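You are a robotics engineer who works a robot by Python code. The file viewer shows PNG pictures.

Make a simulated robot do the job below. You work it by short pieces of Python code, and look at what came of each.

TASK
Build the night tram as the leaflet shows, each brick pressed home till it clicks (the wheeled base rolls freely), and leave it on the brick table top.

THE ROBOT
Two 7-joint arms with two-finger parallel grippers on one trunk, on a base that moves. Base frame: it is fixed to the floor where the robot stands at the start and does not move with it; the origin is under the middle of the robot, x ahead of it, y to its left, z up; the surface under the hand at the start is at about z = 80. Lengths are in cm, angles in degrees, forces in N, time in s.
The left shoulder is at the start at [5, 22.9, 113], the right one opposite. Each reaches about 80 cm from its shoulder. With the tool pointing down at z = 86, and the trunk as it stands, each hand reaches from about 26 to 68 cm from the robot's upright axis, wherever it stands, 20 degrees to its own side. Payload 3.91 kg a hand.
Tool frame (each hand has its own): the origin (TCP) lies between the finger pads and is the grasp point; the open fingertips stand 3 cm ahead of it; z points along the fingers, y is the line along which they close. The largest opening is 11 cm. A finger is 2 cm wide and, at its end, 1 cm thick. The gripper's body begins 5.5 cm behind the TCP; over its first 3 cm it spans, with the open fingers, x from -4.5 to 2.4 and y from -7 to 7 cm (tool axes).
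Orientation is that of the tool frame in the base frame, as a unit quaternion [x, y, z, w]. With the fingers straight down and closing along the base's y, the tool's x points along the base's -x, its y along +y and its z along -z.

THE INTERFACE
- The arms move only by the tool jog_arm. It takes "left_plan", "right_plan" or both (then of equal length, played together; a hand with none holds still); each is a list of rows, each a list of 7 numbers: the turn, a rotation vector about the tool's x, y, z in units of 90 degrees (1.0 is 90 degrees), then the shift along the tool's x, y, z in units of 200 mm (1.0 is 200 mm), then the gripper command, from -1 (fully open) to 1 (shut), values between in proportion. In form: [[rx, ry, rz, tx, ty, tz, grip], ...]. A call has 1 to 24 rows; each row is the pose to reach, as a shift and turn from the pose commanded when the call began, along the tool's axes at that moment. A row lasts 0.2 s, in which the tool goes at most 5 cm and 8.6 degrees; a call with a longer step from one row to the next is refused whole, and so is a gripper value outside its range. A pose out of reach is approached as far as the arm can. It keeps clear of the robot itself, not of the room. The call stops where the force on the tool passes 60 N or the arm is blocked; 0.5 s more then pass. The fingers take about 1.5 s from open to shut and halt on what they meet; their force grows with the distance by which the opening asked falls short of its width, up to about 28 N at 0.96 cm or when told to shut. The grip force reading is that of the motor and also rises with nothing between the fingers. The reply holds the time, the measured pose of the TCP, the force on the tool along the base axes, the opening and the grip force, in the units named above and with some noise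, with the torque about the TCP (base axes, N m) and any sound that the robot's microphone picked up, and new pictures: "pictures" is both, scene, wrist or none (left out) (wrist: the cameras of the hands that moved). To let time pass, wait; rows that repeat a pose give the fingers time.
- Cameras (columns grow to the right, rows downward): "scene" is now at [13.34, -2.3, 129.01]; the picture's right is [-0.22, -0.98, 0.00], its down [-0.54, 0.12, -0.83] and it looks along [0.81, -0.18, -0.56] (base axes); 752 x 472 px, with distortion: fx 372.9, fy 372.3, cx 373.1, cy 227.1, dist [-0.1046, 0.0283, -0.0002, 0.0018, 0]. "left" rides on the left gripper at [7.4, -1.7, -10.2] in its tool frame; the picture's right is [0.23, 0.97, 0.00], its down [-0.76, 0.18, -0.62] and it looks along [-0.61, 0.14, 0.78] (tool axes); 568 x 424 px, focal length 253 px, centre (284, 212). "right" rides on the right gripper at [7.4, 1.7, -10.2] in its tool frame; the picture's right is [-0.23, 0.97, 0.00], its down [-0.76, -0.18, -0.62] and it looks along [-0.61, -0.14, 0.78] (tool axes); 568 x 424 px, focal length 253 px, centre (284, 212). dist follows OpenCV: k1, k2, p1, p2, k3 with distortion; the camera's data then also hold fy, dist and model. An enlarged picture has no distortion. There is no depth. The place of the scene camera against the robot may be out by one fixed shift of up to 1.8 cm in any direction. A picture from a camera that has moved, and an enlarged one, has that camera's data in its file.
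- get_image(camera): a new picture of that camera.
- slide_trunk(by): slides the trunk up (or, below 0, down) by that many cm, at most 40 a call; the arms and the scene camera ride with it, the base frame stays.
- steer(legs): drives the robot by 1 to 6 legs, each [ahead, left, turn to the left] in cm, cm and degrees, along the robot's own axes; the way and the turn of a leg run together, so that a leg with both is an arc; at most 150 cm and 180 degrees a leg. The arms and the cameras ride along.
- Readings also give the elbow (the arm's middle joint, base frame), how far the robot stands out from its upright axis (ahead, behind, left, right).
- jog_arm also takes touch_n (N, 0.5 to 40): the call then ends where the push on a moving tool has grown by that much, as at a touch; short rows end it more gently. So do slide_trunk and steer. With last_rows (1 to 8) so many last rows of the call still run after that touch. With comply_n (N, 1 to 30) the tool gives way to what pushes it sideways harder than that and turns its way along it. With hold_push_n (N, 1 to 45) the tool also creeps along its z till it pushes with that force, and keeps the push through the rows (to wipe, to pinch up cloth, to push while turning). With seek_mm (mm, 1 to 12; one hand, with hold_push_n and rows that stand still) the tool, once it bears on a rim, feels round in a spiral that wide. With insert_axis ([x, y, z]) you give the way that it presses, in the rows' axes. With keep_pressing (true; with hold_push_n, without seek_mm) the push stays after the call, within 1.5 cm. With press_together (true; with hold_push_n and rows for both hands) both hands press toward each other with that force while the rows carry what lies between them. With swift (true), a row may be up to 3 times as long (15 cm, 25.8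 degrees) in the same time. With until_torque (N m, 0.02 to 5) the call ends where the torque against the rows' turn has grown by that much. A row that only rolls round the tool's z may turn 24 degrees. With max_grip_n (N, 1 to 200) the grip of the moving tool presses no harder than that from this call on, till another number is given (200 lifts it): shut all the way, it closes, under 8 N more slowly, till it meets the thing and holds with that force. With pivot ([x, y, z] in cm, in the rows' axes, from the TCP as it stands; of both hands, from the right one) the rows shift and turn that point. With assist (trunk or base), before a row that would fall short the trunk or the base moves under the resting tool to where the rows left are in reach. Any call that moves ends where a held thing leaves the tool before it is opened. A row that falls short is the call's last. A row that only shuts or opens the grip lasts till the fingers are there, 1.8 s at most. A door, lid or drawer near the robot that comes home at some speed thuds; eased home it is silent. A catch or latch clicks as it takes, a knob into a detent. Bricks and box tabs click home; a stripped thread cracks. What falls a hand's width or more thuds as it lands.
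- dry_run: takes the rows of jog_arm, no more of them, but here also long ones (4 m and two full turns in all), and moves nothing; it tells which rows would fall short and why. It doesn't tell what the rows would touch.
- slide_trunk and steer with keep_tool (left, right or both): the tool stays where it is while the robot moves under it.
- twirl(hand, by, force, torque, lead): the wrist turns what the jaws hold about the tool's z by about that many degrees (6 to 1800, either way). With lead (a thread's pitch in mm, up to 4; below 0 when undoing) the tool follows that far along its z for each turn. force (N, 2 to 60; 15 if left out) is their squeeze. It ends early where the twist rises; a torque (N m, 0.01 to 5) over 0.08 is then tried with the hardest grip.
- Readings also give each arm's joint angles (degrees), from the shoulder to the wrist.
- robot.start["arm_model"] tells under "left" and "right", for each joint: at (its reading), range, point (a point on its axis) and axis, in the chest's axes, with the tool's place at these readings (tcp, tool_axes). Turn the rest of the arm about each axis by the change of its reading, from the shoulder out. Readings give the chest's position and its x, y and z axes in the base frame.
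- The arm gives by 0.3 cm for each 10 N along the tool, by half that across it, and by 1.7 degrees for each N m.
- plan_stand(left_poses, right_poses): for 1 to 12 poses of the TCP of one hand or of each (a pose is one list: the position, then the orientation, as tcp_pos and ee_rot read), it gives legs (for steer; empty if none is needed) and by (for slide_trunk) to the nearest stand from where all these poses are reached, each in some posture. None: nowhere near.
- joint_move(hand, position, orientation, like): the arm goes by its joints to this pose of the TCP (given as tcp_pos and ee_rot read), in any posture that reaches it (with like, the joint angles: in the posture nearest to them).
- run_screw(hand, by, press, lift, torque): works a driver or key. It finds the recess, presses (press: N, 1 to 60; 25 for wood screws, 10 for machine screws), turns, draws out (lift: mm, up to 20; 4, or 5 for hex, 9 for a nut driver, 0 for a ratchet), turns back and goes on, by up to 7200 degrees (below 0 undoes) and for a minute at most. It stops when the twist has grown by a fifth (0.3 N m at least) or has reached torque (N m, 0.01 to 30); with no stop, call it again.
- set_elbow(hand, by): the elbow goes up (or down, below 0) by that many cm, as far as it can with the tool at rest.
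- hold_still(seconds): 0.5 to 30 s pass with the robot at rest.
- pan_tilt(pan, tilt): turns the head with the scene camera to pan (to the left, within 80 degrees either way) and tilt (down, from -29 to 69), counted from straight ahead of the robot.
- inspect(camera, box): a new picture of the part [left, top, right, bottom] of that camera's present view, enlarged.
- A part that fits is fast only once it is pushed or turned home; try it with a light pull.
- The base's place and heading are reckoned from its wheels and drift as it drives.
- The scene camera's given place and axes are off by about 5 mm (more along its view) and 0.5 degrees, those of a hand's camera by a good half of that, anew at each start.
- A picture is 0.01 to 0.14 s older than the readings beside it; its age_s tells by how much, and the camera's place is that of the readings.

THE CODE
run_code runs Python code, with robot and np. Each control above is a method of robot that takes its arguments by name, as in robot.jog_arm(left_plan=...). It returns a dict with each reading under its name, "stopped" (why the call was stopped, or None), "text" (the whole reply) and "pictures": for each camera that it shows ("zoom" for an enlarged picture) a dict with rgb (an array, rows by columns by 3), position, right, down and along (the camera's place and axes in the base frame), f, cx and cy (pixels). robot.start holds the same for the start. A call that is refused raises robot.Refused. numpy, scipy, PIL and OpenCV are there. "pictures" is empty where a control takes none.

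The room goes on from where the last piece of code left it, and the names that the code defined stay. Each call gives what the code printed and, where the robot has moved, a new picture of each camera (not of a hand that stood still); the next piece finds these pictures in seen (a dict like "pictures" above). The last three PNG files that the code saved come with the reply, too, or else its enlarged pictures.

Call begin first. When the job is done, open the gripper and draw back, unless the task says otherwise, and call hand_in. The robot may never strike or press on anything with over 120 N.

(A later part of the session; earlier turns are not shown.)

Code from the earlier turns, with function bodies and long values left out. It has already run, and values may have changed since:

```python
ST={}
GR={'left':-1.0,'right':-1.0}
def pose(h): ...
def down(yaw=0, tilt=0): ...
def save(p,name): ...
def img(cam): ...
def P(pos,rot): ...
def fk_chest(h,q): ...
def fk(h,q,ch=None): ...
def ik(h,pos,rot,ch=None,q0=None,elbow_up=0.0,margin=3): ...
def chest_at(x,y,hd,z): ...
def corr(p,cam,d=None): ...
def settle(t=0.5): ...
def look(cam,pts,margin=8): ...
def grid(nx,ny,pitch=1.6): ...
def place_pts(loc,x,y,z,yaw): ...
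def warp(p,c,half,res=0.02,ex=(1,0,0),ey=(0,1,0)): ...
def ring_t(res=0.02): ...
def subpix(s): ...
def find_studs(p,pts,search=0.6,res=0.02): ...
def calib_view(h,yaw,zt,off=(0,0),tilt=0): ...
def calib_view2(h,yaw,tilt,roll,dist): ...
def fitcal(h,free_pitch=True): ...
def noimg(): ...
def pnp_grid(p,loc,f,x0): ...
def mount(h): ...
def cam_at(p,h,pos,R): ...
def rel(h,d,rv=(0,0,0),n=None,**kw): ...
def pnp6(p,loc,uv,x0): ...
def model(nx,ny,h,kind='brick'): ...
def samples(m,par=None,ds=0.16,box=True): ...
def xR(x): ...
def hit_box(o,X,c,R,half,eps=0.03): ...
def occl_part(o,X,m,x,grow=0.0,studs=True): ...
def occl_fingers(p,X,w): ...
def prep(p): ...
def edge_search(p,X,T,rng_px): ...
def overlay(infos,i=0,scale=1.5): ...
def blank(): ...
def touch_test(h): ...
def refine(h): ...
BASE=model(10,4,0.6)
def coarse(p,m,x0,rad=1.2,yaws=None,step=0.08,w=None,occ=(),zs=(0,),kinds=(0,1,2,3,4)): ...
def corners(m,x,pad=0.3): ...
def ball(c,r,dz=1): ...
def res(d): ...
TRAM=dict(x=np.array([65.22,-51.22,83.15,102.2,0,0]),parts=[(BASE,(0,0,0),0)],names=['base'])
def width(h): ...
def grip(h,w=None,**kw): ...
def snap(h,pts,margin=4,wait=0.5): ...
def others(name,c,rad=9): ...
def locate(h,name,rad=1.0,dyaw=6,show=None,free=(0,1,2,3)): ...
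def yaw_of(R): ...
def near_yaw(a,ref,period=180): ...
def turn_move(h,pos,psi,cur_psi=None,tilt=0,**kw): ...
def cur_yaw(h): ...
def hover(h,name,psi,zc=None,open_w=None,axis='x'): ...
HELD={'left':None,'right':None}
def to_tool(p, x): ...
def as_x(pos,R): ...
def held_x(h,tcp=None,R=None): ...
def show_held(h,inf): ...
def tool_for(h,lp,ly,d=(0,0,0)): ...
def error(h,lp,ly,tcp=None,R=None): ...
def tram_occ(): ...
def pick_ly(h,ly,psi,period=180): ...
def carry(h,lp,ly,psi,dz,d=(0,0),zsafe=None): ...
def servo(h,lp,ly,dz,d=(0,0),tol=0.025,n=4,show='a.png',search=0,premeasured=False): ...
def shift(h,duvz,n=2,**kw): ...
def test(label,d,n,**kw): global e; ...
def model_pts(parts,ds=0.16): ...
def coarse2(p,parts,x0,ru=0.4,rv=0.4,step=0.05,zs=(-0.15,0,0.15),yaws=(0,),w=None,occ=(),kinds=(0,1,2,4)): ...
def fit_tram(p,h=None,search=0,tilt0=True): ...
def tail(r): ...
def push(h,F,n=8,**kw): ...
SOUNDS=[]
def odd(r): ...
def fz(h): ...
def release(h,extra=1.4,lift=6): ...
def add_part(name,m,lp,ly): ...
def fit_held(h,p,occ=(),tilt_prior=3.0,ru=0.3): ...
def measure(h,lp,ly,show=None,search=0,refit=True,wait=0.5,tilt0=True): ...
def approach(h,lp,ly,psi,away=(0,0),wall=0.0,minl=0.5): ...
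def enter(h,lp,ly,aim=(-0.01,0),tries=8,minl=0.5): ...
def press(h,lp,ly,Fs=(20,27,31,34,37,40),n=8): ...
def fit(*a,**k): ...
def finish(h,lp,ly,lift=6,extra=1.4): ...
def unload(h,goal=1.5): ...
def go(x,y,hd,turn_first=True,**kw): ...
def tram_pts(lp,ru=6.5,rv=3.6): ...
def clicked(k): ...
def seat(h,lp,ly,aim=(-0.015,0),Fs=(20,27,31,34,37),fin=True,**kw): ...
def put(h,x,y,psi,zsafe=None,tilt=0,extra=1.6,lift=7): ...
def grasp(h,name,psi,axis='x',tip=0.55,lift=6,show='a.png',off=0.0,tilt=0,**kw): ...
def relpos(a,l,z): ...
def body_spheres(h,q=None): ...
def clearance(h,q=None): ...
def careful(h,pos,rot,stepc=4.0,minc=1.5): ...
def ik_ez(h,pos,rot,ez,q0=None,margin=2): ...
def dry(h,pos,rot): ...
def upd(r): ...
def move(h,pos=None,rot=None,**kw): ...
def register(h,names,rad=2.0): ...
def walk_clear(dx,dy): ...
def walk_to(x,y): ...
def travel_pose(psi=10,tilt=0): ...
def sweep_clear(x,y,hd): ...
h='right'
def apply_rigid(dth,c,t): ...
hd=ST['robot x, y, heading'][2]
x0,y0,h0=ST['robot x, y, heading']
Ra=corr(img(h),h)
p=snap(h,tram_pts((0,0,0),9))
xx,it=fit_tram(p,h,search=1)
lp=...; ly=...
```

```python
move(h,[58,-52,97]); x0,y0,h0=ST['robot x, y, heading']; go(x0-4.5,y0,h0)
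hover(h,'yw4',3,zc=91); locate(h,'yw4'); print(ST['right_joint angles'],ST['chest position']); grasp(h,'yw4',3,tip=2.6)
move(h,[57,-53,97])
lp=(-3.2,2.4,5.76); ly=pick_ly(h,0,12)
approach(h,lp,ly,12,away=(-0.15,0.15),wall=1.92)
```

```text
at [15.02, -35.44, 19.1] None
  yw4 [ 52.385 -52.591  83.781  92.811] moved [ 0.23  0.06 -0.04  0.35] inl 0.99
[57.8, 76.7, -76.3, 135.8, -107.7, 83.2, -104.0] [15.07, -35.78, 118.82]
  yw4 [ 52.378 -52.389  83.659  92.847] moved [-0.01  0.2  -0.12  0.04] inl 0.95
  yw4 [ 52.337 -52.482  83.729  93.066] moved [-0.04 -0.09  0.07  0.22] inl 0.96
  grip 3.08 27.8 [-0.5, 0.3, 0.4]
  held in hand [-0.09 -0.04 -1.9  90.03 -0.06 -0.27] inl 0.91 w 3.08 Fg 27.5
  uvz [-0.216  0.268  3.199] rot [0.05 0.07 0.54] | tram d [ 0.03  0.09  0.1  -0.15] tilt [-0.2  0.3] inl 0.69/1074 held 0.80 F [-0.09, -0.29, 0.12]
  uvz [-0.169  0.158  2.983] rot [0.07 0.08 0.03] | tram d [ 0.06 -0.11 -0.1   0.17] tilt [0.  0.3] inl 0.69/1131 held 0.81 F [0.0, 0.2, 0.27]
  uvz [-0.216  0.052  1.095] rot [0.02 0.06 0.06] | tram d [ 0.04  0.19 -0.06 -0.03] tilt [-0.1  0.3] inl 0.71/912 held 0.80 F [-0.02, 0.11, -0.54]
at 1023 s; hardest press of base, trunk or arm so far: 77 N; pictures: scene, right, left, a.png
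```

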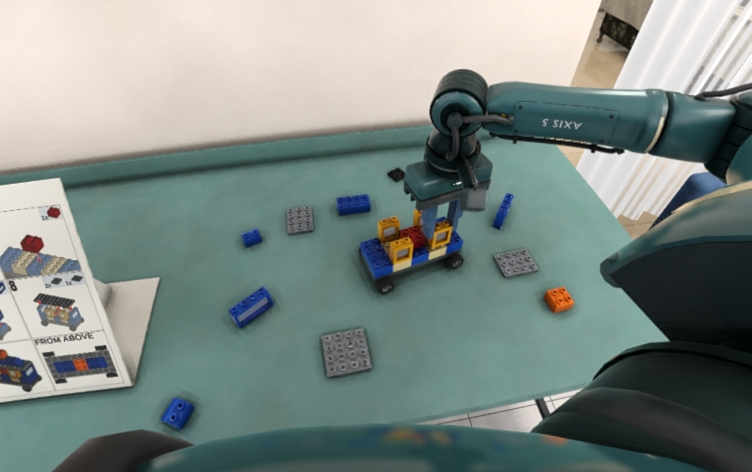

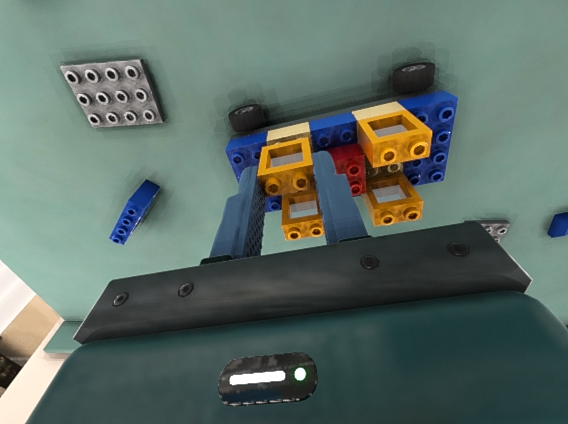

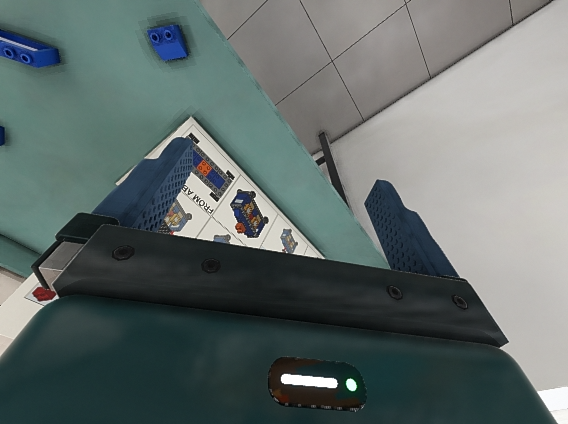

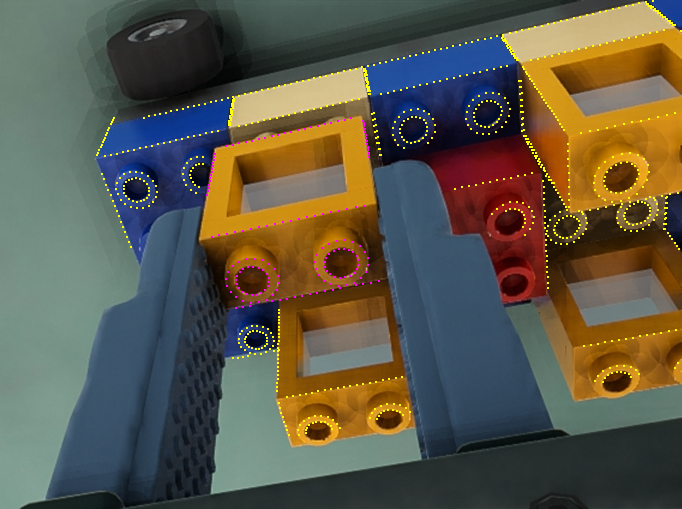

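```python
if seat(h,lp,ly,aim=(0,-0.035),Fs=(8,11,14,18),extra=1.0,lift=7):
    move(h,[68,-66,99],down(-40)); settle(); p=look('scene',ball(TRAM['x'][:3]+[0,0,2],8,4),2); save(p,'a.png')
```

```text
uvz [-0.03   0.084  0.656] rot [-0.01  0.09  0.06] | tram d [-0.02 -0.08  0.07  0.01] tilt [-0.   0.3] inl 0.72/839 held 0.78 F [-0.23, -0.15, -0.14]
  uvz [ 0.032 -0.063  0.592] rot [-0.01  0.07  0.05] | tram d [ 0.09  0.02 -0.12  0.01] tilt [-0.   0.3] inl 0.76/859 held 0.84 F [0.34, 0.29, -0.23]
  uvz [ 0.061 -0.004  0.345] rot [-0.01  0.17  0.07] | tram d [-0.11 -0.05  0.16 -0.02] tilt [-0.   0.3] inl 0.74/815 held 0.82 F [-0.77, 0.07, 4.43]
  entered
  push 8 -> [63.01, -53.5, 91.07] [-0.6, -0.2, 7.6] hardest press of base, trunk or arm so far: 77 N | stops so far: 3
  push 11 -> [63.02, -53.54, 91.08] [-1.4, -0.2, 10.4] hardest press of base, trunk or arm so far: 77 N | stops so far: 3
  push 14 -> [62.87, -53.6, 91.13] [-1.8, -0.4, 12.5] hardest press of base, trunk or arm so far: 77 N | stops so far: 3
  push 18 -> [62.97, -53.5, 90.99] [-1.9, -0.2, 18.3] hardest press of base, trunk or arm so far: 77 N | stops so far: 3
  uvz [ 0.059 -0.01   0.374] rot [-0.52  0.22 -0.37] | tram d [ 0.03  0.08 -0.13 -0.04] tilt [-0.1  0.3] inl 0.71/809 held 0.79 F [-1.48, -0.09, 18.81]
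click False
at 1037 s; hardest press of base, trunk or arm so far: 77 N; pictures: scene, right, a.png
```

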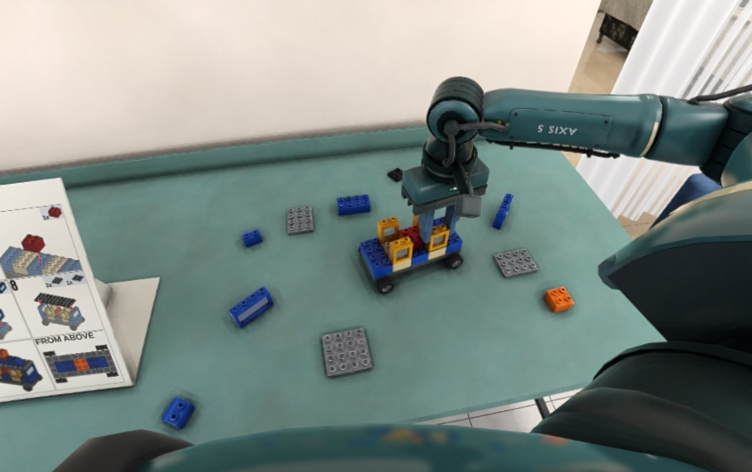

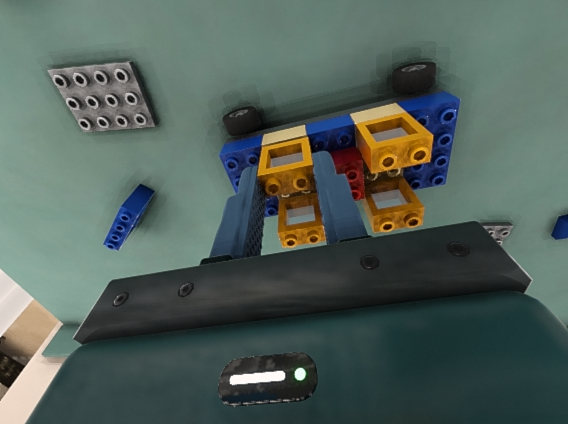

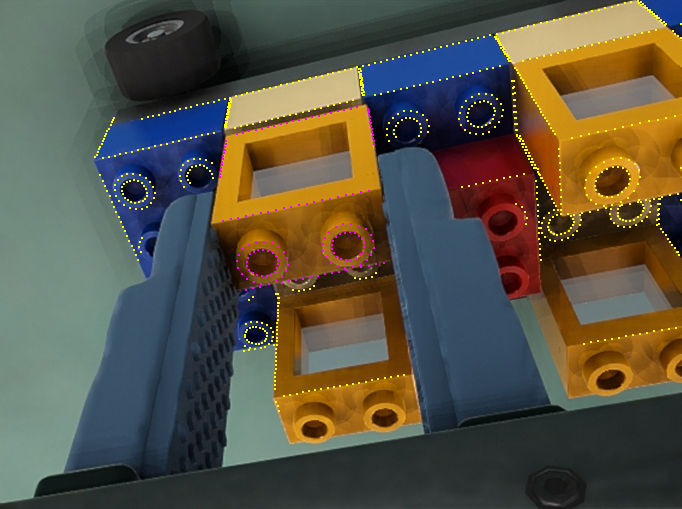

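```python
def push(h,F,n=8,**kw):
    r=upd(robot.jog_arm(**{h+'_plan':[[0,0,0,0,0,0,GR[h]]]*n},pictures='none',hold_push_n=F,**kw))
    print('  push',F,'->',r[h+'_tcp_pos'],r[h+'_contact_force']); return r
def enter(h,lp,ly,aim=(-0.01,0),tries=10,minl=0.5,depth=0.14):
    aim=np.array(aim,float); e,rv=error(h,lp,ly)
    for k in range(tries):
        c=aim-e[:2]; shift(h,[c[0],c[1],0.66-e[2]],n=2) if e[2]>0.78 else (shift(h,[c[0],c[1],0.95-e[2]],n=2),shift(h,[0,0,-0.29],n=2))
        e,rv,inl=measure(h,lp,ly,refit=False)
        if inl<minl: raise RuntimeError('poor tram fit')
        c=aim-e[:2]
        if np.abs(c).max()>0.11: continue
        shift(h,[c[0]*0.6,c[1]*0.6,depth-e[2]],n=3); e,rv,inl=measure(h,lp,ly,refit=False,show='a.png')
        if e[2]<0.34 and np.abs(e[:2]-aim).max()<0.05: print('  entered'); return True
        up=max(0,fz(h))*0.055+0.35; shift(h,[0,0,up],n=2); e,rv,inl=measure(h,lp,ly,refit=True)
        if abs(rv[2])>0.5 or np.abs(rv[:2]).max()>1.0:
            pos,R=tool_for(h,lp,ly,(e[0],e[1],1.0)); move(h,pos,R,nmin=2); e,rv,inl=measure(h,lp,ly,refit=False)
    return False
unload(h); shift(h,[0,0,0.5]); e,rv,inl=measure(h,lp,ly)
if seat(h,lp,ly,aim=(0.005,-0.035),Fs=(8,11,14),extra=1.0,lift=7):
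    move(h,[68,-66,99],down(-40)); settle(); p=look('scene',ball(TRAM['x'][:3]+[0,0,2],8,4),2); save(p,'a.png')
```

```text
unloaded to 2.15
  uvz [ 0.149 -0.03   0.737] rot [-0.27 -0.17 -0.42] | tram d [ 0.01 -0.04  0.09 -0.1 ] tilt [-0.3  0.4] inl 0.74/870 held 0.78 F [0.05, -0.08, 0.06]
  uvz [-0.098 -0.05   0.714] rot [-0.24 -0.14 -0.43] | tram d [ 0.04 -0.05 -0.05  0.01] tilt [-0.3  0.3] inl 0.74/914 held 0.79 F [0.19, 0.02, 0.05]
  uvz [ 0.005 -0.09   0.393] rot [-0.43 -0.24 -0.37] | tram d [-0.14  0.15 -0.    0.06] tilt [-0.1  0.4] inl 0.74/813 held 0.79 F [1.0, 0.54, 4.52]
  uvz [-0.003 -0.021  0.759] rot [-0.25 -0.17 -0.53] | tram d [ 0.12 -0.12  0.01  0.18] tilt [-0.1  0.3] inl 0.75/927 held 0.79 F [0.06, 0.28, 0.05]
  uvz [-0.001  0.022  1.06 ] rot [0.29 0.17 0.32] | tram d [-0.01 -0.01 -0.01 -0.16] tilt [-0.1  0.4] inl 0.74/903 held 0.82 F [0.3, 0.64, -0.28]
  uvz [0.004 0.004 0.671] rot [0.24 0.16 0.32] | tram d [ 0.06  0.05  0.1  -0.01] tilt [-0.1  0.4] inl 0.75/839 held 0.77 F [0.14, 0.02, -0.22]
  uvz [-0.029 -0.097  0.394] rot [0.18 0.02 0.4 ] | tram d [-0.2   0.08 -0.1   0.04] tilt [-0.   0.3] inl 0.72/825 held 0.76 F [-0.31, 0.32, 6.61]
  uvz [-0.036 -0.098  0.707] rot [0.38 0.37 0.16] | tram d [0.05 0.03 0.13 0.11] tilt [-0.1  0.3] inl 0.75/880 held 0.75 F [0.32, 0.18, -0.13]
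  uvz [-0.017 -0.031  0.695] rot [0.38 0.37 0.17] | tram d [ 0.08 -0.04 -0.1  -0.01] tilt [-0.1  0.3] inl 0.76/884 held 0.72 F [0.05, 0.23, -0.01]
  uvz [-0.039 -0.041  0.236] rot [0.36 0.39 0.19] | tram d [ 0.05 -0.02 -0.06 -0.03] tilt [-0.1  0.3] inl 0.74/872 held 0.70 F [-0.28, 0.13, 2.72]
  entered
  **  heard: click
  push 8 -> [62.99, -53.42, 90.62] [-0.8, 0.3, 6.6]
  uvz [-0.008 -0.005  0.003] rot [ 0.27 -0.07  0.34] | tram d [-0.15  0.14  0.01  0.04] tilt [-0.1  0.3] inl 0.72/799 held 0.80 F [-0.83, -0.27, 6.72]
click True
   unloaded to -0.38
  tram [ 64.62 -50.07  83.06 101.45   0.04   0.24] inl 0.72 | yw4 off [0.014 0.034 0.125] rot [-0.3  0.1  0.4] inl 0.93
at 1063 s; hardest press of base, trunk or arm so far: 77 N; pictures: scene, right, a.png
```

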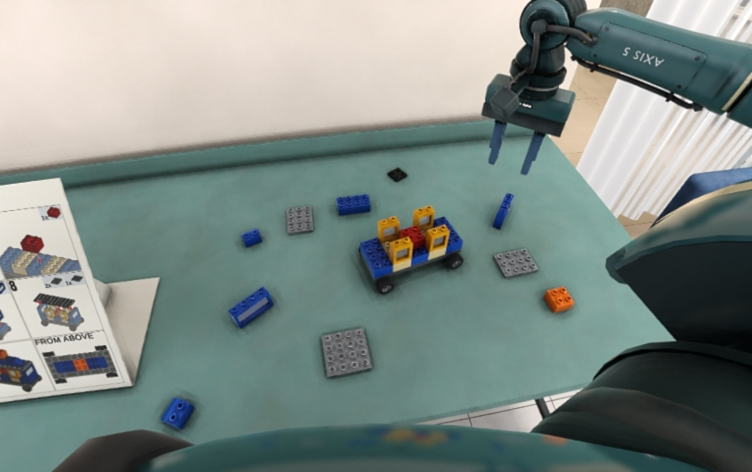

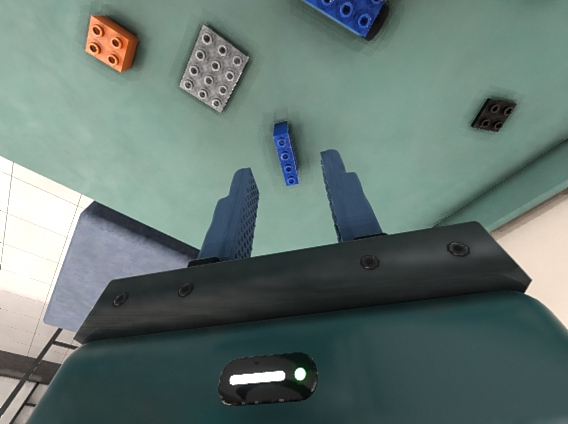

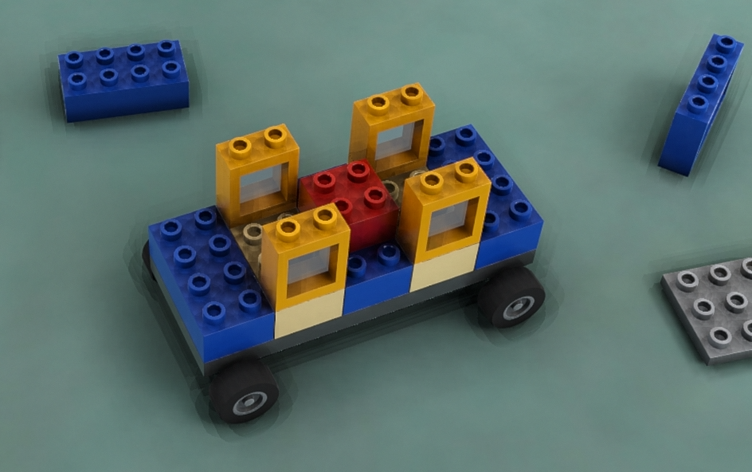

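```python
hover(h,'bw2',-131,zc=93); locate(h,'bw2'); print(ST['right_joint angles']); grasp(h,'bw2',-131,tip=1.1)
lp=(-7.2,0,5.76); ly=pick_ly(h,90,-78)
approach(h,lp,ly,-78); print(ST['chest position'])
```

```text
bw2 [ 71.087 -70.251  83.625 139.542] moved [-0.16 -0.16 -0.22  0.13] inl 0.95
[59.3, 79.1, -66.2, 88.0, -95.4, 83.3, -22.3]
  bw2 [ 71.154 -70.291  83.71  139.525] moved [ 0.07 -0.04  0.09 -0.02] inl 0.95
  bw2 [ 71.098 -70.118  83.672 139.569] moved [-0.06  0.17 -0.04  0.04] inl 0.94
  grip 6.29 27.9 [0.1, -0.6, 0.5]
  held in hand [  0.    -0.03  -0.15 -90.02   0.11   0.17] inl 0.86 w 6.29 Fg 27.4
  uvz [ 0.139 -0.217  1.671] rot [-0.29  0.3   0.13] | tram d [-0.07  0.1   0.08 -0.02] tilt [ 0.2 -0.1] inl 0.70/1020 held 0.86 F [-0.07, 0.18, -0.06]
  uvz [-0.001  0.06   1.033] rot [0.26 0.09 0.1 ] | tram d [ 0.09 -0.07 -0.04  0.03] tilt [0.1 0.2] inl 0.70/1034 held 0.89 F [-0.28, 0.3, -0.11]
[15.05, -35.83, 118.88]
at 1082 s; hardest press of base, trunk or arm so far: 77 N; pictures: scene, right, a.png
```

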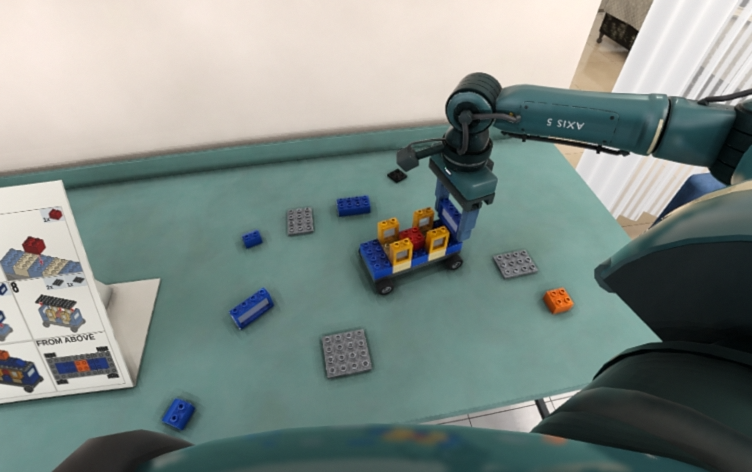

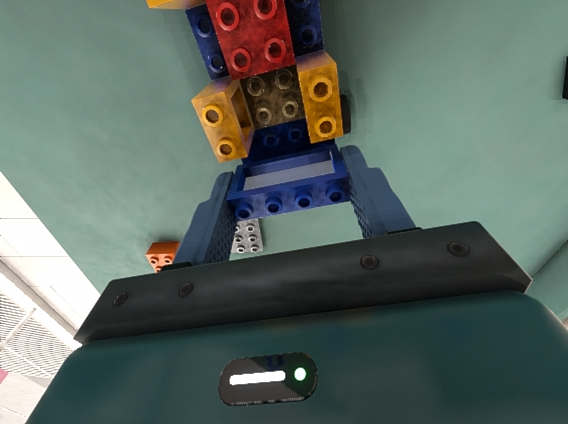

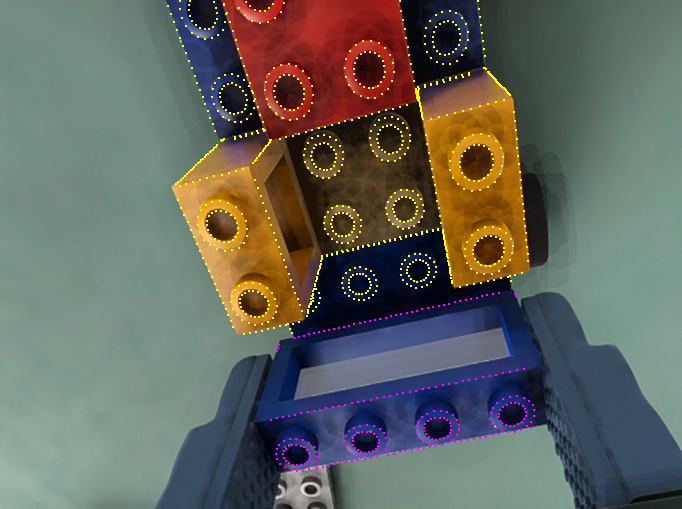

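```python
def step_press(h,lp,ly,Fmax=22,step=0.16,maxtilt=1.5):
    k=len(SOUNDS); Fp=fz(h)
    for i in range(14):
        shift(h,[0,0,-step],n=2); e,rv,inl=measure(h,lp,ly,refit=False,show='a.png'); F=fz(h)
        if clicked(k): return True
        if np.abs(TRAM['x'][4:]).max()>maxtilt or inl<0.55: print('tilting?'); return False
        if F>Fmax: return False
    return False
k=len(SOUNDS)
if enter(h,lp,ly,aim=(-0.025,0),depth=0.2): print(clicked(k) or step_press(h,lp,ly))
```

```text
uvz [0.003 0.058 0.663] rot [0.14 0.19 0.04] | tram d [-0.06 -0.08  0.11  0.06] tilt [0.3 0. ] inl 0.70/1037 held 0.88 F [0.26, -0.07, -0.19]
  uvz [-0.046 -0.003  0.299] rot [0.12 0.12 0.03] | tram d [ 0.    0.08 -0.17  0.18] tilt [0.2 0.2] inl 0.71/1009 held 0.86 F [0.04, 0.05, 3.16]
  entered
  uvz [-0.05  0.    0.27] rot [0.06 0.17 0.  ] | tram d [-0.    0.04  0.01  0.02] tilt [0.3 0.1] inl 0.74/1020 held 0.90 F [-1.37, -0.09, 5.83]
  uvz [-0.051 -0.001  0.256] rot [0.06 0.18 0.  ] | tram d [-0.08 -0.07  0.02 -0.  ] tilt [0.2 0. ] inl 0.71/1033 held 0.86 F [-1.39, -0.4, 8.4]
  uvz [-0.047  0.002  0.24 ] rot [0.06 0.12 0.04] | tram d [ 0.01 -0.03  0.02 -0.03] tilt [ 0.2 -0.1] inl 0.72/1028 held 0.89 F [-1.15, -0.36, 10.18]
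  uvz [-0.045  0.003 -0.01 ] rot [-0.04  0.15  0.03] | tram d [ 0.05 -0.03  0.09  0.01] tilt [ 0.3 -0.1] inl 0.72/1032 held 0.85 F [-0.33, -0.07, 9.88]
  **  heard: click
  uvz [-0.046  0.003 -0.044] rot [0.03 0.05 0.06] | tram d [ 0.01  0.03 -0.01 -0.04] tilt [0.2 0. ] inl 0.71/1022 held 0.85 F [-1.71, -0.41, 11.39]
True
at 1090 s; hardest press of base, trunk or arm so far: 77 N; pictures: scene, right, a.png
```

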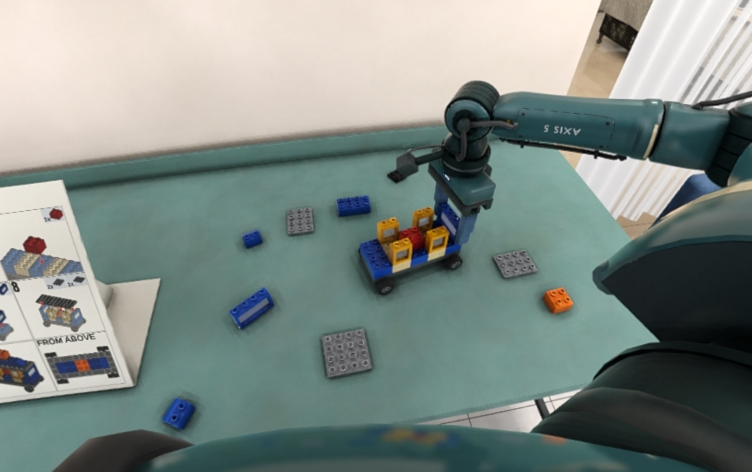

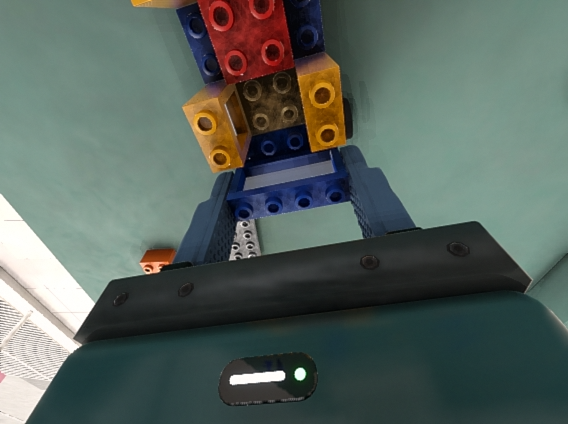

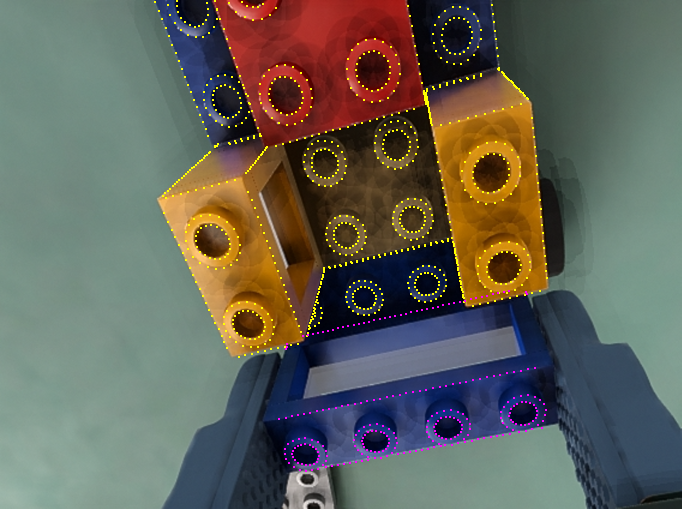

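```python
finish(h,lp,ly,lift=8)
move(h,[62,-40,98],down(-110)); hover(h,'bw1',-147,zc=93); locate(h,'bw1'); print(ST['right_joint angles'],clearance(h)); grasp(h,'bw1',-147,tip=1.1)
lp=(7.2,0,5.76); ly=pick_ly(h,90,-258); pos,R=tool_for(h,lp,ly); q0=np.array(ST['right_joint angles']); q0[6]+=100; print(ik(h,pos,R,q0=q0))
```

```text
unloaded to 2.07
  tram [ 64.62 -50.11  83.09 101.41   0.33  -0.03] inl 0.71 | bw2 off [-0.066  0.006 -0.162] rot [-0.8  0.2  0.1] inl 0.93
  bw1 [ 58.829 -23.228  83.544 123.509] moved [-0.02  0.05 -0.14  0.18] inl 0.96
[68.8, 16.6, -75.1, 90.7, -110.6, 98.1, 55.9] {'leaf': (10.4, 'cam'), 'part': (56.4, 'hand'), 'wall': (29.2, 'cam')}
  bw1 [ 58.694 -23.254  83.666 123.387] moved [-0.13 -0.03  0.12 -0.12] inl 0.95
  bw1 [ 58.732 -23.193  83.722 123.516] moved [0.04 0.06 0.06 0.13] inl 0.94
  grip 6.29 27.8 [-0.2, -0.4, -0.7]
  held in hand [ -0.    -0.02  -0.15 -89.94   0.49  -0.17] inl 0.86 w 6.29 Fg 27.7
(array([  61.059,   50.323,  -73.065,  106.399, -108.737,   90.063,  151.229]), np.float64(3.106420368688447e-05))
at 1108 s; hardest press of base, trunk or arm so far: 77 N; pictures: scene, right, a.png
```

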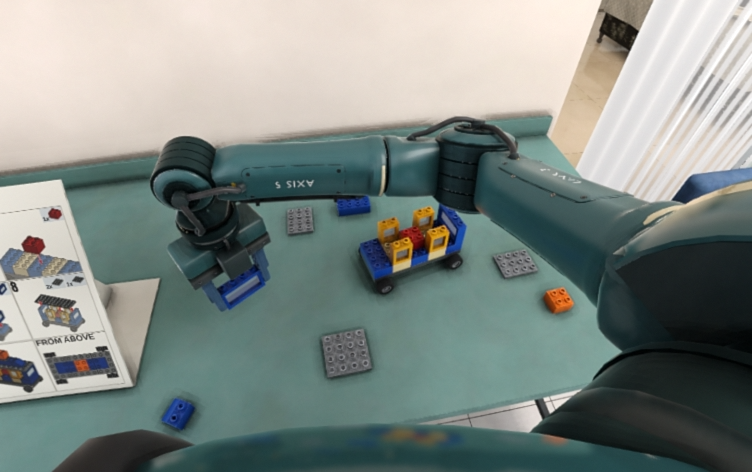

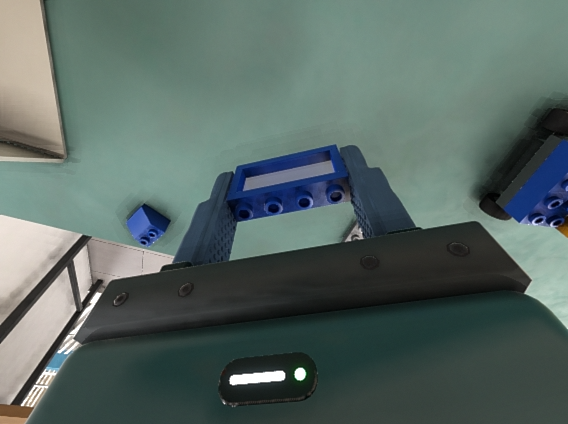

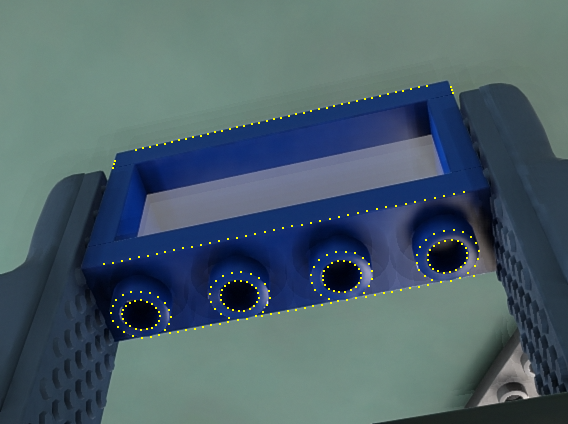

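```python
approach(h,lp,ly,-258); print(ST['right_joint angles'],ST['chest position'])
k=len(SOUNDS)
if enter(h,lp,ly,aim=(0.04,0),depth=0.2):
    c=clicked(k) or step_press(h,lp,ly); print(c)
    if c: finish(h,lp,ly,lift=8)
```

```text
uvz [-0.218  0.099  1.903] rot [ 0.03 -0.09 -0.45] | tram d [-0.    0.07  0.09  0.24] tilt [-0.1  0.3] inl 0.66/1047 held 0.85 F [-0.08, -0.18, -0.5]
  uvz [ 0.066 -0.01   0.97 ] rot [-0.04 -0.15  0.01] | tram d [-0.04 -0.07 -0.11  0.11] tilt [-0.   0.4] inl 0.68/1017 held 0.83 F [-0.29, 0.21, -0.19]
[56.3, 48.8, -65.3, 107.2, -111.3, 95.0, 150.3] [15.05, -35.74, 118.73]
  uvz [0.112 0.077 0.707] rot [ 0.02 -0.16  0.03] | tram d [ 0.09  0.13  0.19 -0.18] tilt [-0.1  0.4] inl 0.65/1040 held 0.84 F [0.04, -0.27, 0.2]
  uvz [ 0.038 -0.01   0.305] rot [ 0.01 -0.12 -0.1 ] | tram d [-0.09 -0.09 -0.13 -0.04] tilt [-0.1  0.3] inl 0.67/1014 held 0.87 F [0.15, 0.09, 3.48]
  entered
  uvz [ 0.038 -0.01   0.27 ] rot [-0.06 -0.2  -0.08] | tram d [ 0.   -0.01 -0.   -0.02] tilt [-0.2  0.3] inl 0.68/1026 held 0.86 F [-1.23, -0.13, 8.29]
  uvz [ 0.042 -0.013  0.121] rot [-0.27 -0.21 -0.1 ] | tram d [0.14 0.17 0.1  0.18] tilt [-0.1  0.3] inl 0.65/1043 held 0.83 F [1.19, 0.32, 7.8]
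  **  heard: click
  uvz [ 0.031 -0.005  0.009] rot [-0.16 -0.23 -0.06] | tram d [ 0.03 -0.08 -0.02 -0.04] tilt [0.  0.4] inl 0.68/1012 held 0.87 F [-0.25, 0.19, 8.61]
True
   unloaded to 0.16
  tram [ 64.66 -50.    83.1  101.68  -0.15   0.45] inl 0.65 | bw1 off [ 0.038 -0.008 -0.099] rot [-0.6  0.2  0.1] inl 0.98
at 1127 s; hardest press of base, trunk or arm so far: 77 N; pictures: scene, right, a.png
```

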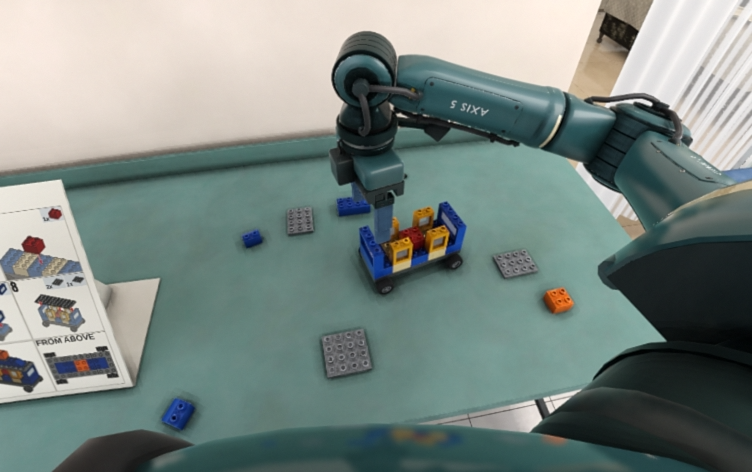

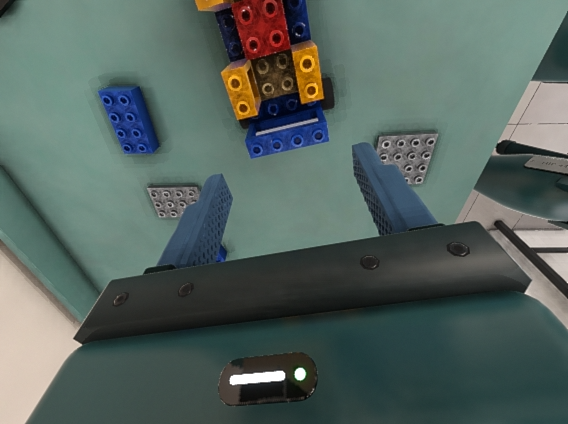

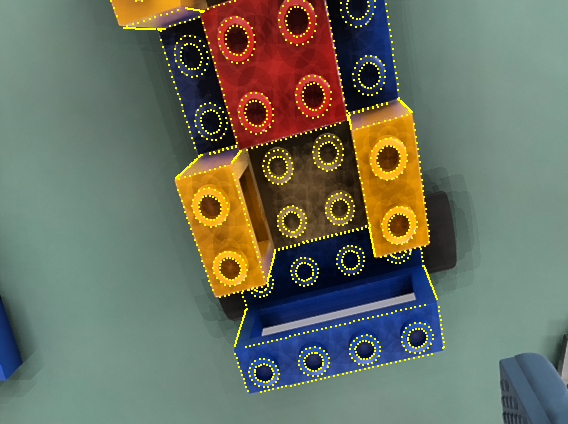

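```python
turn_move(h,[54,-38,98],-120); hover(h,'p44',-88,zc=90); locate(h,'p44'); print(ST['right_joint angles']); grasp(h,'p44',-88,tip=0.1)
lp=(0,0,6.36); ly=pick_ly(h,0,-78,period=90)
approach(h,lp,ly,-78); print(ST['chest position'])
```

```text
p44 [ 49.748 -36.686  80.565   1.571] moved [ 0.1   0.14 -0.05  0.09] inl 0.99
[61.1, 41.4, -80.6, 126.5, -113.1, 94.3, 10.3]
  p44 [ 49.754 -36.767  80.533   1.563] moved [ 0.01 -0.08 -0.03 -0.01] inl 0.99
  p44 [ 49.727 -36.703  80.574   1.627] moved [-0.03  0.06  0.04  0.06] inl 0.98
  grip 6.28 28.0 [-0.2, 0.0, 0.5]
  held in hand [ 0.02 -0.03 -2.47 89.91 -0.42  0.01] inl 0.94 w 6.28 Fg 28.0
  uvz [0.313 0.004 1.704] rot [-0.31 -0.    0.1 ] | tram d [-0.08 -0.13  0.19  0.04] tilt [0.1 0.3] inl 0.65/942 held 0.92 F [-0.27, 0.17, -0.11]
  uvz [-0.033  0.057  1.168] rot [ 0.17 -0.19  0.09] | tram d [ 0.06  0.05 -0.08 -0.15] tilt [-0.1  0.3] inl 0.65/867 held 0.93 F [-0.36, -0.04, 0.19]
[15.06, -35.87, 119.04]
at 1147 s; hardest press of base, trunk or arm so far: 77 N; pictures: scene, right, a.png
```

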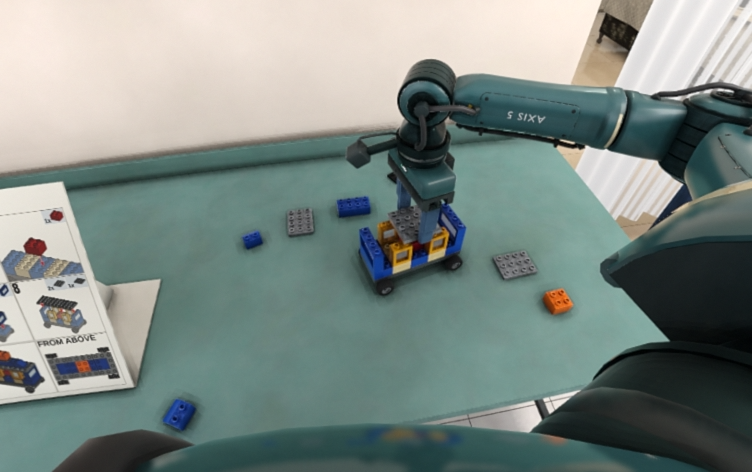

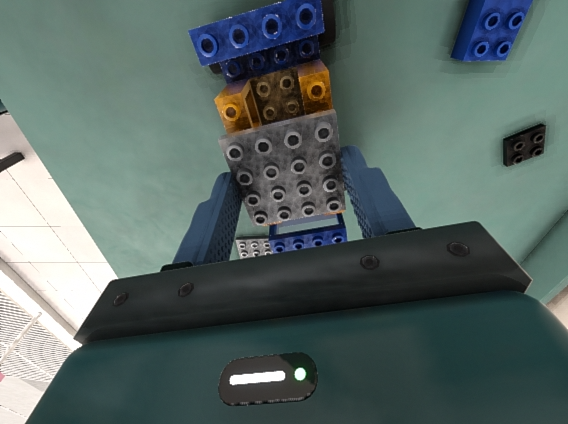

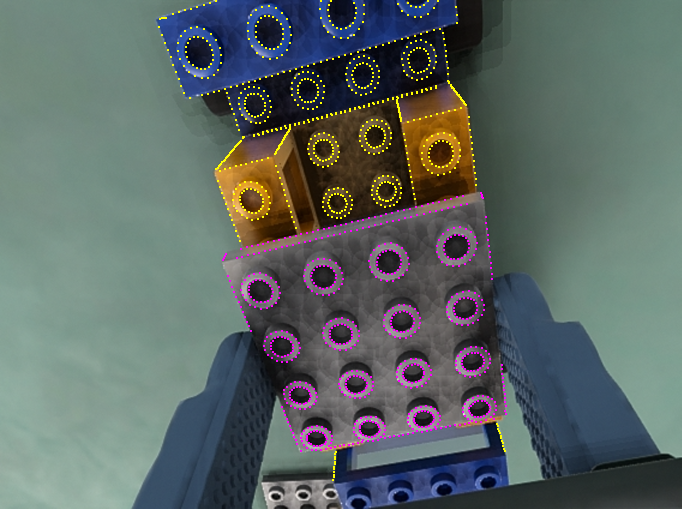

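```python
settle(); p=snap(h,np.vstack([tram_pts(lp,8),corners(HELD[h]['m'],held_x(h),0.3)]),wait=0)
parts0=list(TRAM['parts'])
for s_ in(0.975,0.985,0.992,1.0,1.01):
    TRAM['parts']=[(dict(m,h=m['h']*s_) if m is not BASE else m,(a[0],a[1],a[2]*s_),b) for m,a,b in parts0]
    xx,it=fit_tram(p,h); v=it['obs'][0][1]; good=it['wt']>0.2
    print(s_,xx.round(3),round(it['inl'],3),round(it['rms'],4),'no edge',round(1-good.mean(),2))
TRAM['parts']=parts0; blank()
```

```text
0.975 [ 64.652 -50.044  83.344 101.607  -0.153   0.131] 0.527 0.0129 no edge 0.02
0.985 [ 64.647 -50.054  83.297 101.61   -0.087   0.22 ] 0.535 0.0125 no edge 0.02
0.992 [ 64.646 -50.061  83.266 101.619  -0.047   0.281] 0.528 0.012 no edge 0.02
1.0 [ 64.645 -50.068  83.23  101.629  -0.008   0.349] 0.527 0.012 no edge 0.02
1.01 [ 64.644 -50.077  83.186 101.65    0.041   0.439] 0.523 0.0122 no edge 0.02
at 1147 s; hardest press of base, trunk or arm so far: 77 N; pictures: scene
```

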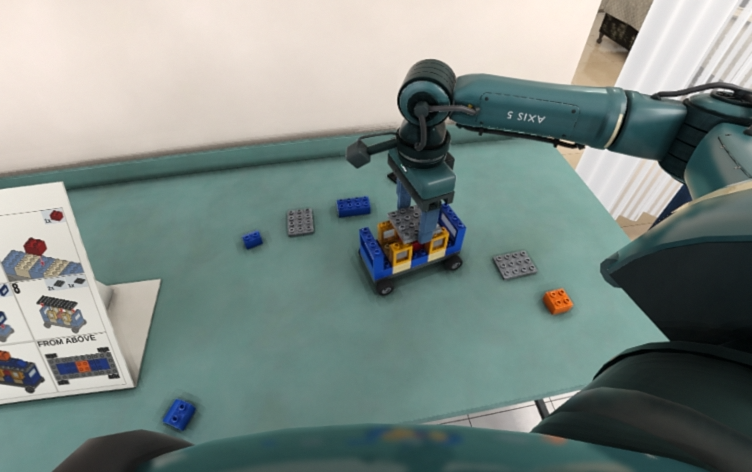

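```python
e,rv,inl=measure(h,lp,ly)
k=len(SOUNDS)
if enter(h,lp,ly,aim=(-0.01,0),depth=0.17,minl=0.45):
    c=clicked(k) or step_press(h,lp,ly,step=0.2); print(c)
```

```text
uvz [-0.016  0.049  1.168] rot [ 0.18 -0.25  0.12] | tram d [-0.    0.03 -0.    0.21] tilt [-0.1  0.2] inl 0.63/871 held 0.93 F [-0.51, -0.04, -0.08]
  uvz [0.078 0.026 0.594] rot [ 0.13 -0.27 -0.02] | tram d [-0.05  0.02 -0.12  0.14] tilt [-0.1  0.2] inl 0.66/914 held 0.93 F [-0.17, -0.22, -0.28]
  uvz [0.056 0.02  0.431] rot [-0.05 -0.15  0.04] | tram d [ 0.07 -0.07  0.   -0.15] tilt [-0.2  0.4] inl 0.65/928 held 0.93 F [0.16, 0.28, 3.61]
  uvz [0.118 0.131 0.738] rot [ 0.16 -0.24  0.  ] | tram d [-0.02 -0.05  0.19 -0.03] tilt [-0.1  0.2] inl 0.65/917 held 0.93 F [0.04, 0.11, -0.04]
  uvz [ 0.051 -0.066  0.738] rot [ 0.19 -0.24  0.06] | tram d [-0.06 -0.16 -0.13  0.02] tilt [-0.   0.3] inl 0.66/931 held 0.93 F [0.0, 0.28, 0.22]
  uvz [-0.017 -0.01   0.354] rot [-0.02 -0.22 -0.07] | tram d [-0.04 -0.01  0.04 -0.03] tilt [0.2 0.2] inl 0.62/925 held 0.92 F [-0.43, 0.07, 3.68]
  uvz [-0.033 -0.018  0.731] rot [ 0.01 -0.12  0.03] | tram d [ 0.05  0.12 -0.13 -0.09] tilt [0.1 0.2] inl 0.61/891 held 0.93 F [-0.36, 0.2, 0.03]
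  uvz [-0.021 -0.019  0.683] rot [-0.01 -0.11  0.02] | tram d [ 0.09 -0.12 -0.03  0.09] tilt [0.1 0.1] inl 0.60/920 held 0.93 F [0.18, 0.05, 0.22]
  uvz [-0.016 -0.013  0.349] rot [-0.09 -0.15 -0.03] | tram d [-0.04  0.15  0.04 -0.03] tilt [0.2 0.2] inl 0.62/904 held 0.93 F [-0.49, -0.57, 4.16]
  uvz [-0.03  -0.002  0.69 ] rot [ 0.   -0.18 -0.01] | tram d [-0.03 -0.05 -0.03 -0.02] tilt [0.1 0.3] inl 0.59/917 held 0.94 F [0.01, 0.21, -0.12]
  uvz [0.053 0.034 0.68 ] rot [ 0.01 -0.12 -0.02] | tram d [-0.04 -0.02  0.15  0.16] tilt [0.1 0.2] inl 0.60/920 held 0.93 F [-0.02, 0.28, -0.04]
  uvz [0.036 0.014 0.413] rot [-0.3   0.19 -0.01] | tram d [-0.    0.05 -0.06 -0.17] tilt [0.2 0.2] inl 0.60/922 held 0.93 F [-0.37, 0.07, 6.19]
  uvz [0.02  0.026 0.845] rot [ 0.   -0.13 -0.01] | tram d [0.21 0.   0.08 0.  ] tilt [0.1 0.1] inl 0.60/905 held 0.94 F [-0.05, 0.12, -0.08]
  uvz [-0.097 -0.034  0.613] rot [ 0.   -0.07 -0.  ] | tram d [-0.29  0.02 -0.14  0.15] tilt [0.1 0.1] inl 0.62/908 held 0.94 F [0.27, 0.43, -0.31]
  uvz [-0.024 -0.008  0.356] rot [ 0.   -0.2  -0.02] | tram d [ 0.05  0.05  0.08 -0.15] tilt [0.1 0.3] inl 0.64/921 held 0.93 F [0.41, 0.26, 2.84]
  uvz [-0.023  0.004  0.658] rot [ 0.06 -0.1   0.05] | tram d [ 0.13 -0.1   0.11 -0.06] tilt [0.  0.2] inl 0.62/923 held 0.93 F [-0.02, 0.14, -0.25]
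  uvz [ 0.053 -0.02   0.688] rot [ 0.08 -0.1   0.05] | tram d [-0.19  0.06 -0.12  0.16] tilt [0.1 0.1] inl 0.64/911 held 0.93 F [0.11, 0.3, -0.6]
  uvz [-0.026 -0.007  0.353] rot [ 0.03 -0.06  0.02] | tram d [ 0.04  0.02 -0.03 -0.05] tilt [0.1 0.1] inl 0.63/922 held 0.92 F [-0.1, -0.38, 1.91]
  uvz [-0.001  0.009  0.659] rot [ 0.1  -0.09  0.04] | tram d [ 0.06 -0.18  0.02  0.06] tilt [0.1 0.1] inl 0.62/931 held 0.92 F [-0.06, -0.01, 0.04]
  uvz [-0.037 -0.076  0.656] rot [ 0.08 -0.05  0.05] | tram d [ 0.01  0.07  0.04 -0.01] tilt [0.1 0.1] inl 0.65/905 held 0.93 F [-0.09, 0.3, -0.7]
  uvz [ 0.043 -0.104  0.418] rot [-0.04  0.01  0.01] | tram d [-0.05 -0.03 -0.01 -0.12] tilt [0.1 0.2] inl 0.65/928 held 0.93 F [0.68, 0.01, 3.81]
  uvz [0.076 0.029 0.744] rot [ 0.09 -0.06  0.05] | tram d [-0.11  0.04 -0.07 -0.04] tilt [-0.   0.2] inl 0.62/910 held 0.93 F [-0.3, -0.66, -0.25]
  uvz [-0.002 -0.042  0.663] rot [ 0.1  -0.1   0.06] | tram d [ 0.18 -0.02 -0.09  0.15] tilt [-0.   0.1] inl 0.65/919 held 0.93 F [0.21, -0.18, -0.03]
  uvz [-0.026  0.003  0.33 ] rot [-0.03 -0.02  0.06] | tram d [ 0.07 -0.07  0.1  -0.08] tilt [0.  0.1] inl 0.64/929 held 0.93 F [0.25, 0.14, 2.93]
  entered
  uvz [-0.027 -0.     0.301] rot [ 0.03 -0.08  0.07] | tram d [ 0.   -0.   -0.   -0.01] tilt [-0.   0.1] inl 0.61/929 held 0.94 F [-0.7, -0.21, 6.33]
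  uvz [-0.027 -0.004  0.264] rot [-0.07 -0.07  0.07] | tram d [-0.12  0.07  0.08  0.  ] tilt [-0.   0.1] inl 0.62/921 held 0.94 F [-0.7, -0.12, 9.69]
  **  heard: click
  uvz [-0.023 -0.002  0.003] rot [-0.09 -0.01  0.06] | tram d [ 0.05 -0.03 -0.11  0.01] tilt [-0. -0.] inl 0.65/946 held 0.95 F [-1.04, -0.07, 9.57]
True
at 1184 s; hardest press of base, trunk or arm so far: 77 N; pictures: scene, right, a.png
```

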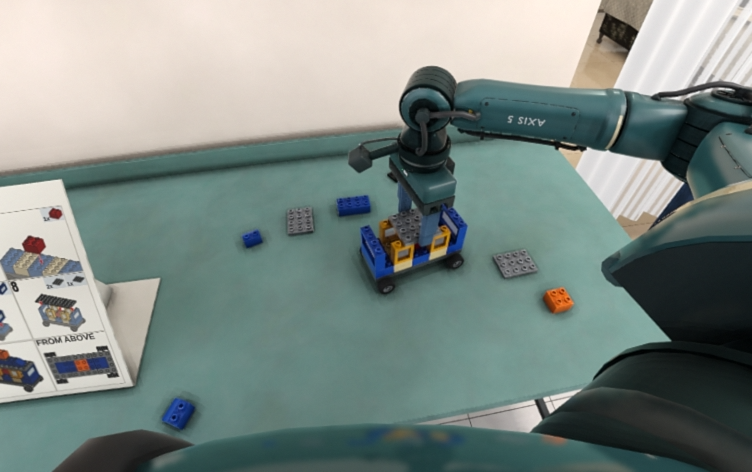

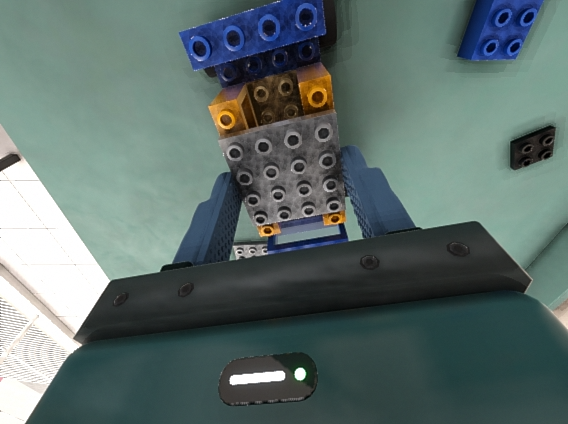

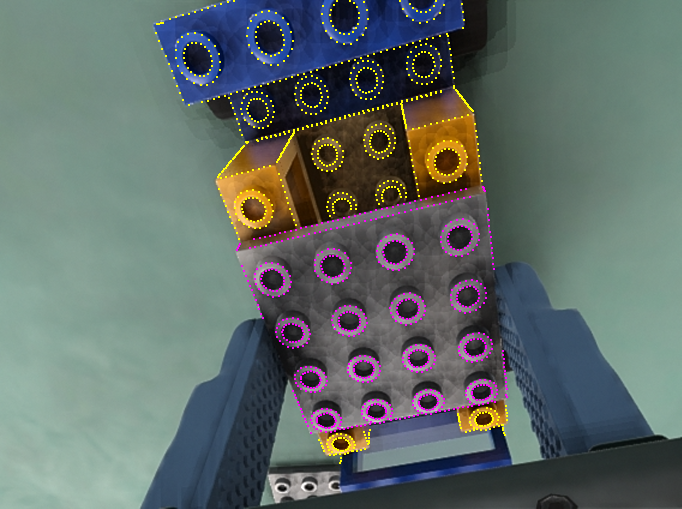

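```python
def enter(h,lp,ly,aim=(-0.01,0),tries=10,minl=0.45,depth=0.14,zin=0.34,seatxy=None):
    aim=np.array(aim,float); e,rv=error(h,lp,ly); sx=aim if seatxy is None else np.array(seatxy)
    for k in range(tries):
        c=aim-e[:2]; shift(h,[c[0],c[1],0.68-e[2]],n=2) if e[2]>0.8 else (shift(h,[c[0],c[1],0.97-e[2]],n=2),shift(h,[0,0,-0.29],n=2))
        e,rv,inl=measure(h,lp,ly,refit=False)
        if inl<minl: raise RuntimeError('poor tram fit')
        c=aim-e[:2]
        if np.abs(c).max()>0.11: continue
        shift(h,[c[0]*0.6,c[1]*0.6,depth-e[2]],n=3); e,rv,inl=measure(h,lp,ly,refit=False,show='a.png')
        if e[2]<zin and np.abs(e[:2]-sx).max()<0.045: print('  entered'); return True
        up=max(0,fz(h))*0.055+0.35; shift(h,[0,0,up],n=2); e,rv,inl=measure(h,lp,ly,refit=True)
        if abs(rv[2])>0.5 or np.abs(rv[:2]).max()>1.0:
            pos,R=tool_for(h,lp,ly,(e[0],e[1],1.0)); move(h,pos,R,nmin=2); e,rv,inl=measure(h,lp,ly,refit=False)
    return False
finish(h,lp,ly,lift=7)
move(h,[61,-66,98],down(-30)); hover(h,'pl3',2,zc=90); locate(h,'pl3'); print(ST['right_joint angles']); grasp(h,'pl3',2,tip=0.1,off=-0.5)
lp=(-5.6,0,6.36); ly=pick_ly(h,90,-78)
approach(h,lp,ly,-78,away=(-0.15,0),wall=0.6); print(ST['chest position'])
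```

```text
unloaded to 1.97
  tram [ 64.55 -50.11  83.27 101.74   0.03  -0.3 ] inl 0.67 | p44 off [-0.001  0.     0.004] rot [-0.  -0.1  0. ] inl 0.95
  pl3 [ 60.242 -68.085  80.687  92.412] moved [ 0.05  0.04  0.21 -0.06] inl 0.99
[55.3, 93.9, -75.5, 114.5, -96.5, 70.8, -141.4]
  pl3 [ 60.267 -68.078  80.567  92.415] moved [ 0.03  0.01 -0.12  0.  ] inl 0.98
  pl3 [ 60.256 -68.04   80.592  92.294] moved [-0.01  0.04  0.02 -0.12] inl 0.98
  grip 6.27 27.6 [0.7, 0.2, 1.0]
  held in hand [-0.42 -0.03 -2.5  90.22 -0.15  0.36] inl 0.99 w 6.27 Fg 28.1
  uvz [-0.012  0.185  1.742] rot [ 0.22 -0.23 -0.07] | tram d [ 0.09 -0.21 -0.06 -0.  ] tilt [0.1 0. ] inl 0.88/701 held 0.91 F [-0.28, 0.52, -0.36]
  uvz [-0.197 -0.011  1.658] rot [-0.08  0.21 -0.1 ] | tram d [-0.07  0.2   0.04  0.03] tilt [-0.1  0.1] inl 0.89/694 held 0.91 F [-0.25, 0.25, 0.04]
  uvz [-0.191 -0.01   1.034] rot [ 0.14  0.21 -0.11] | tram d [ 0.07 -0.23 -0.09 -0.15] tilt [-0.3  0.1] inl 0.90/707 held 0.92 F [-0.23, 0.17, 0.08]
[14.97, -35.8, 118.64]
at 1209 s; hardest press of base, trunk or arm so far: 77 N; pictures: scene, right, a.png
```

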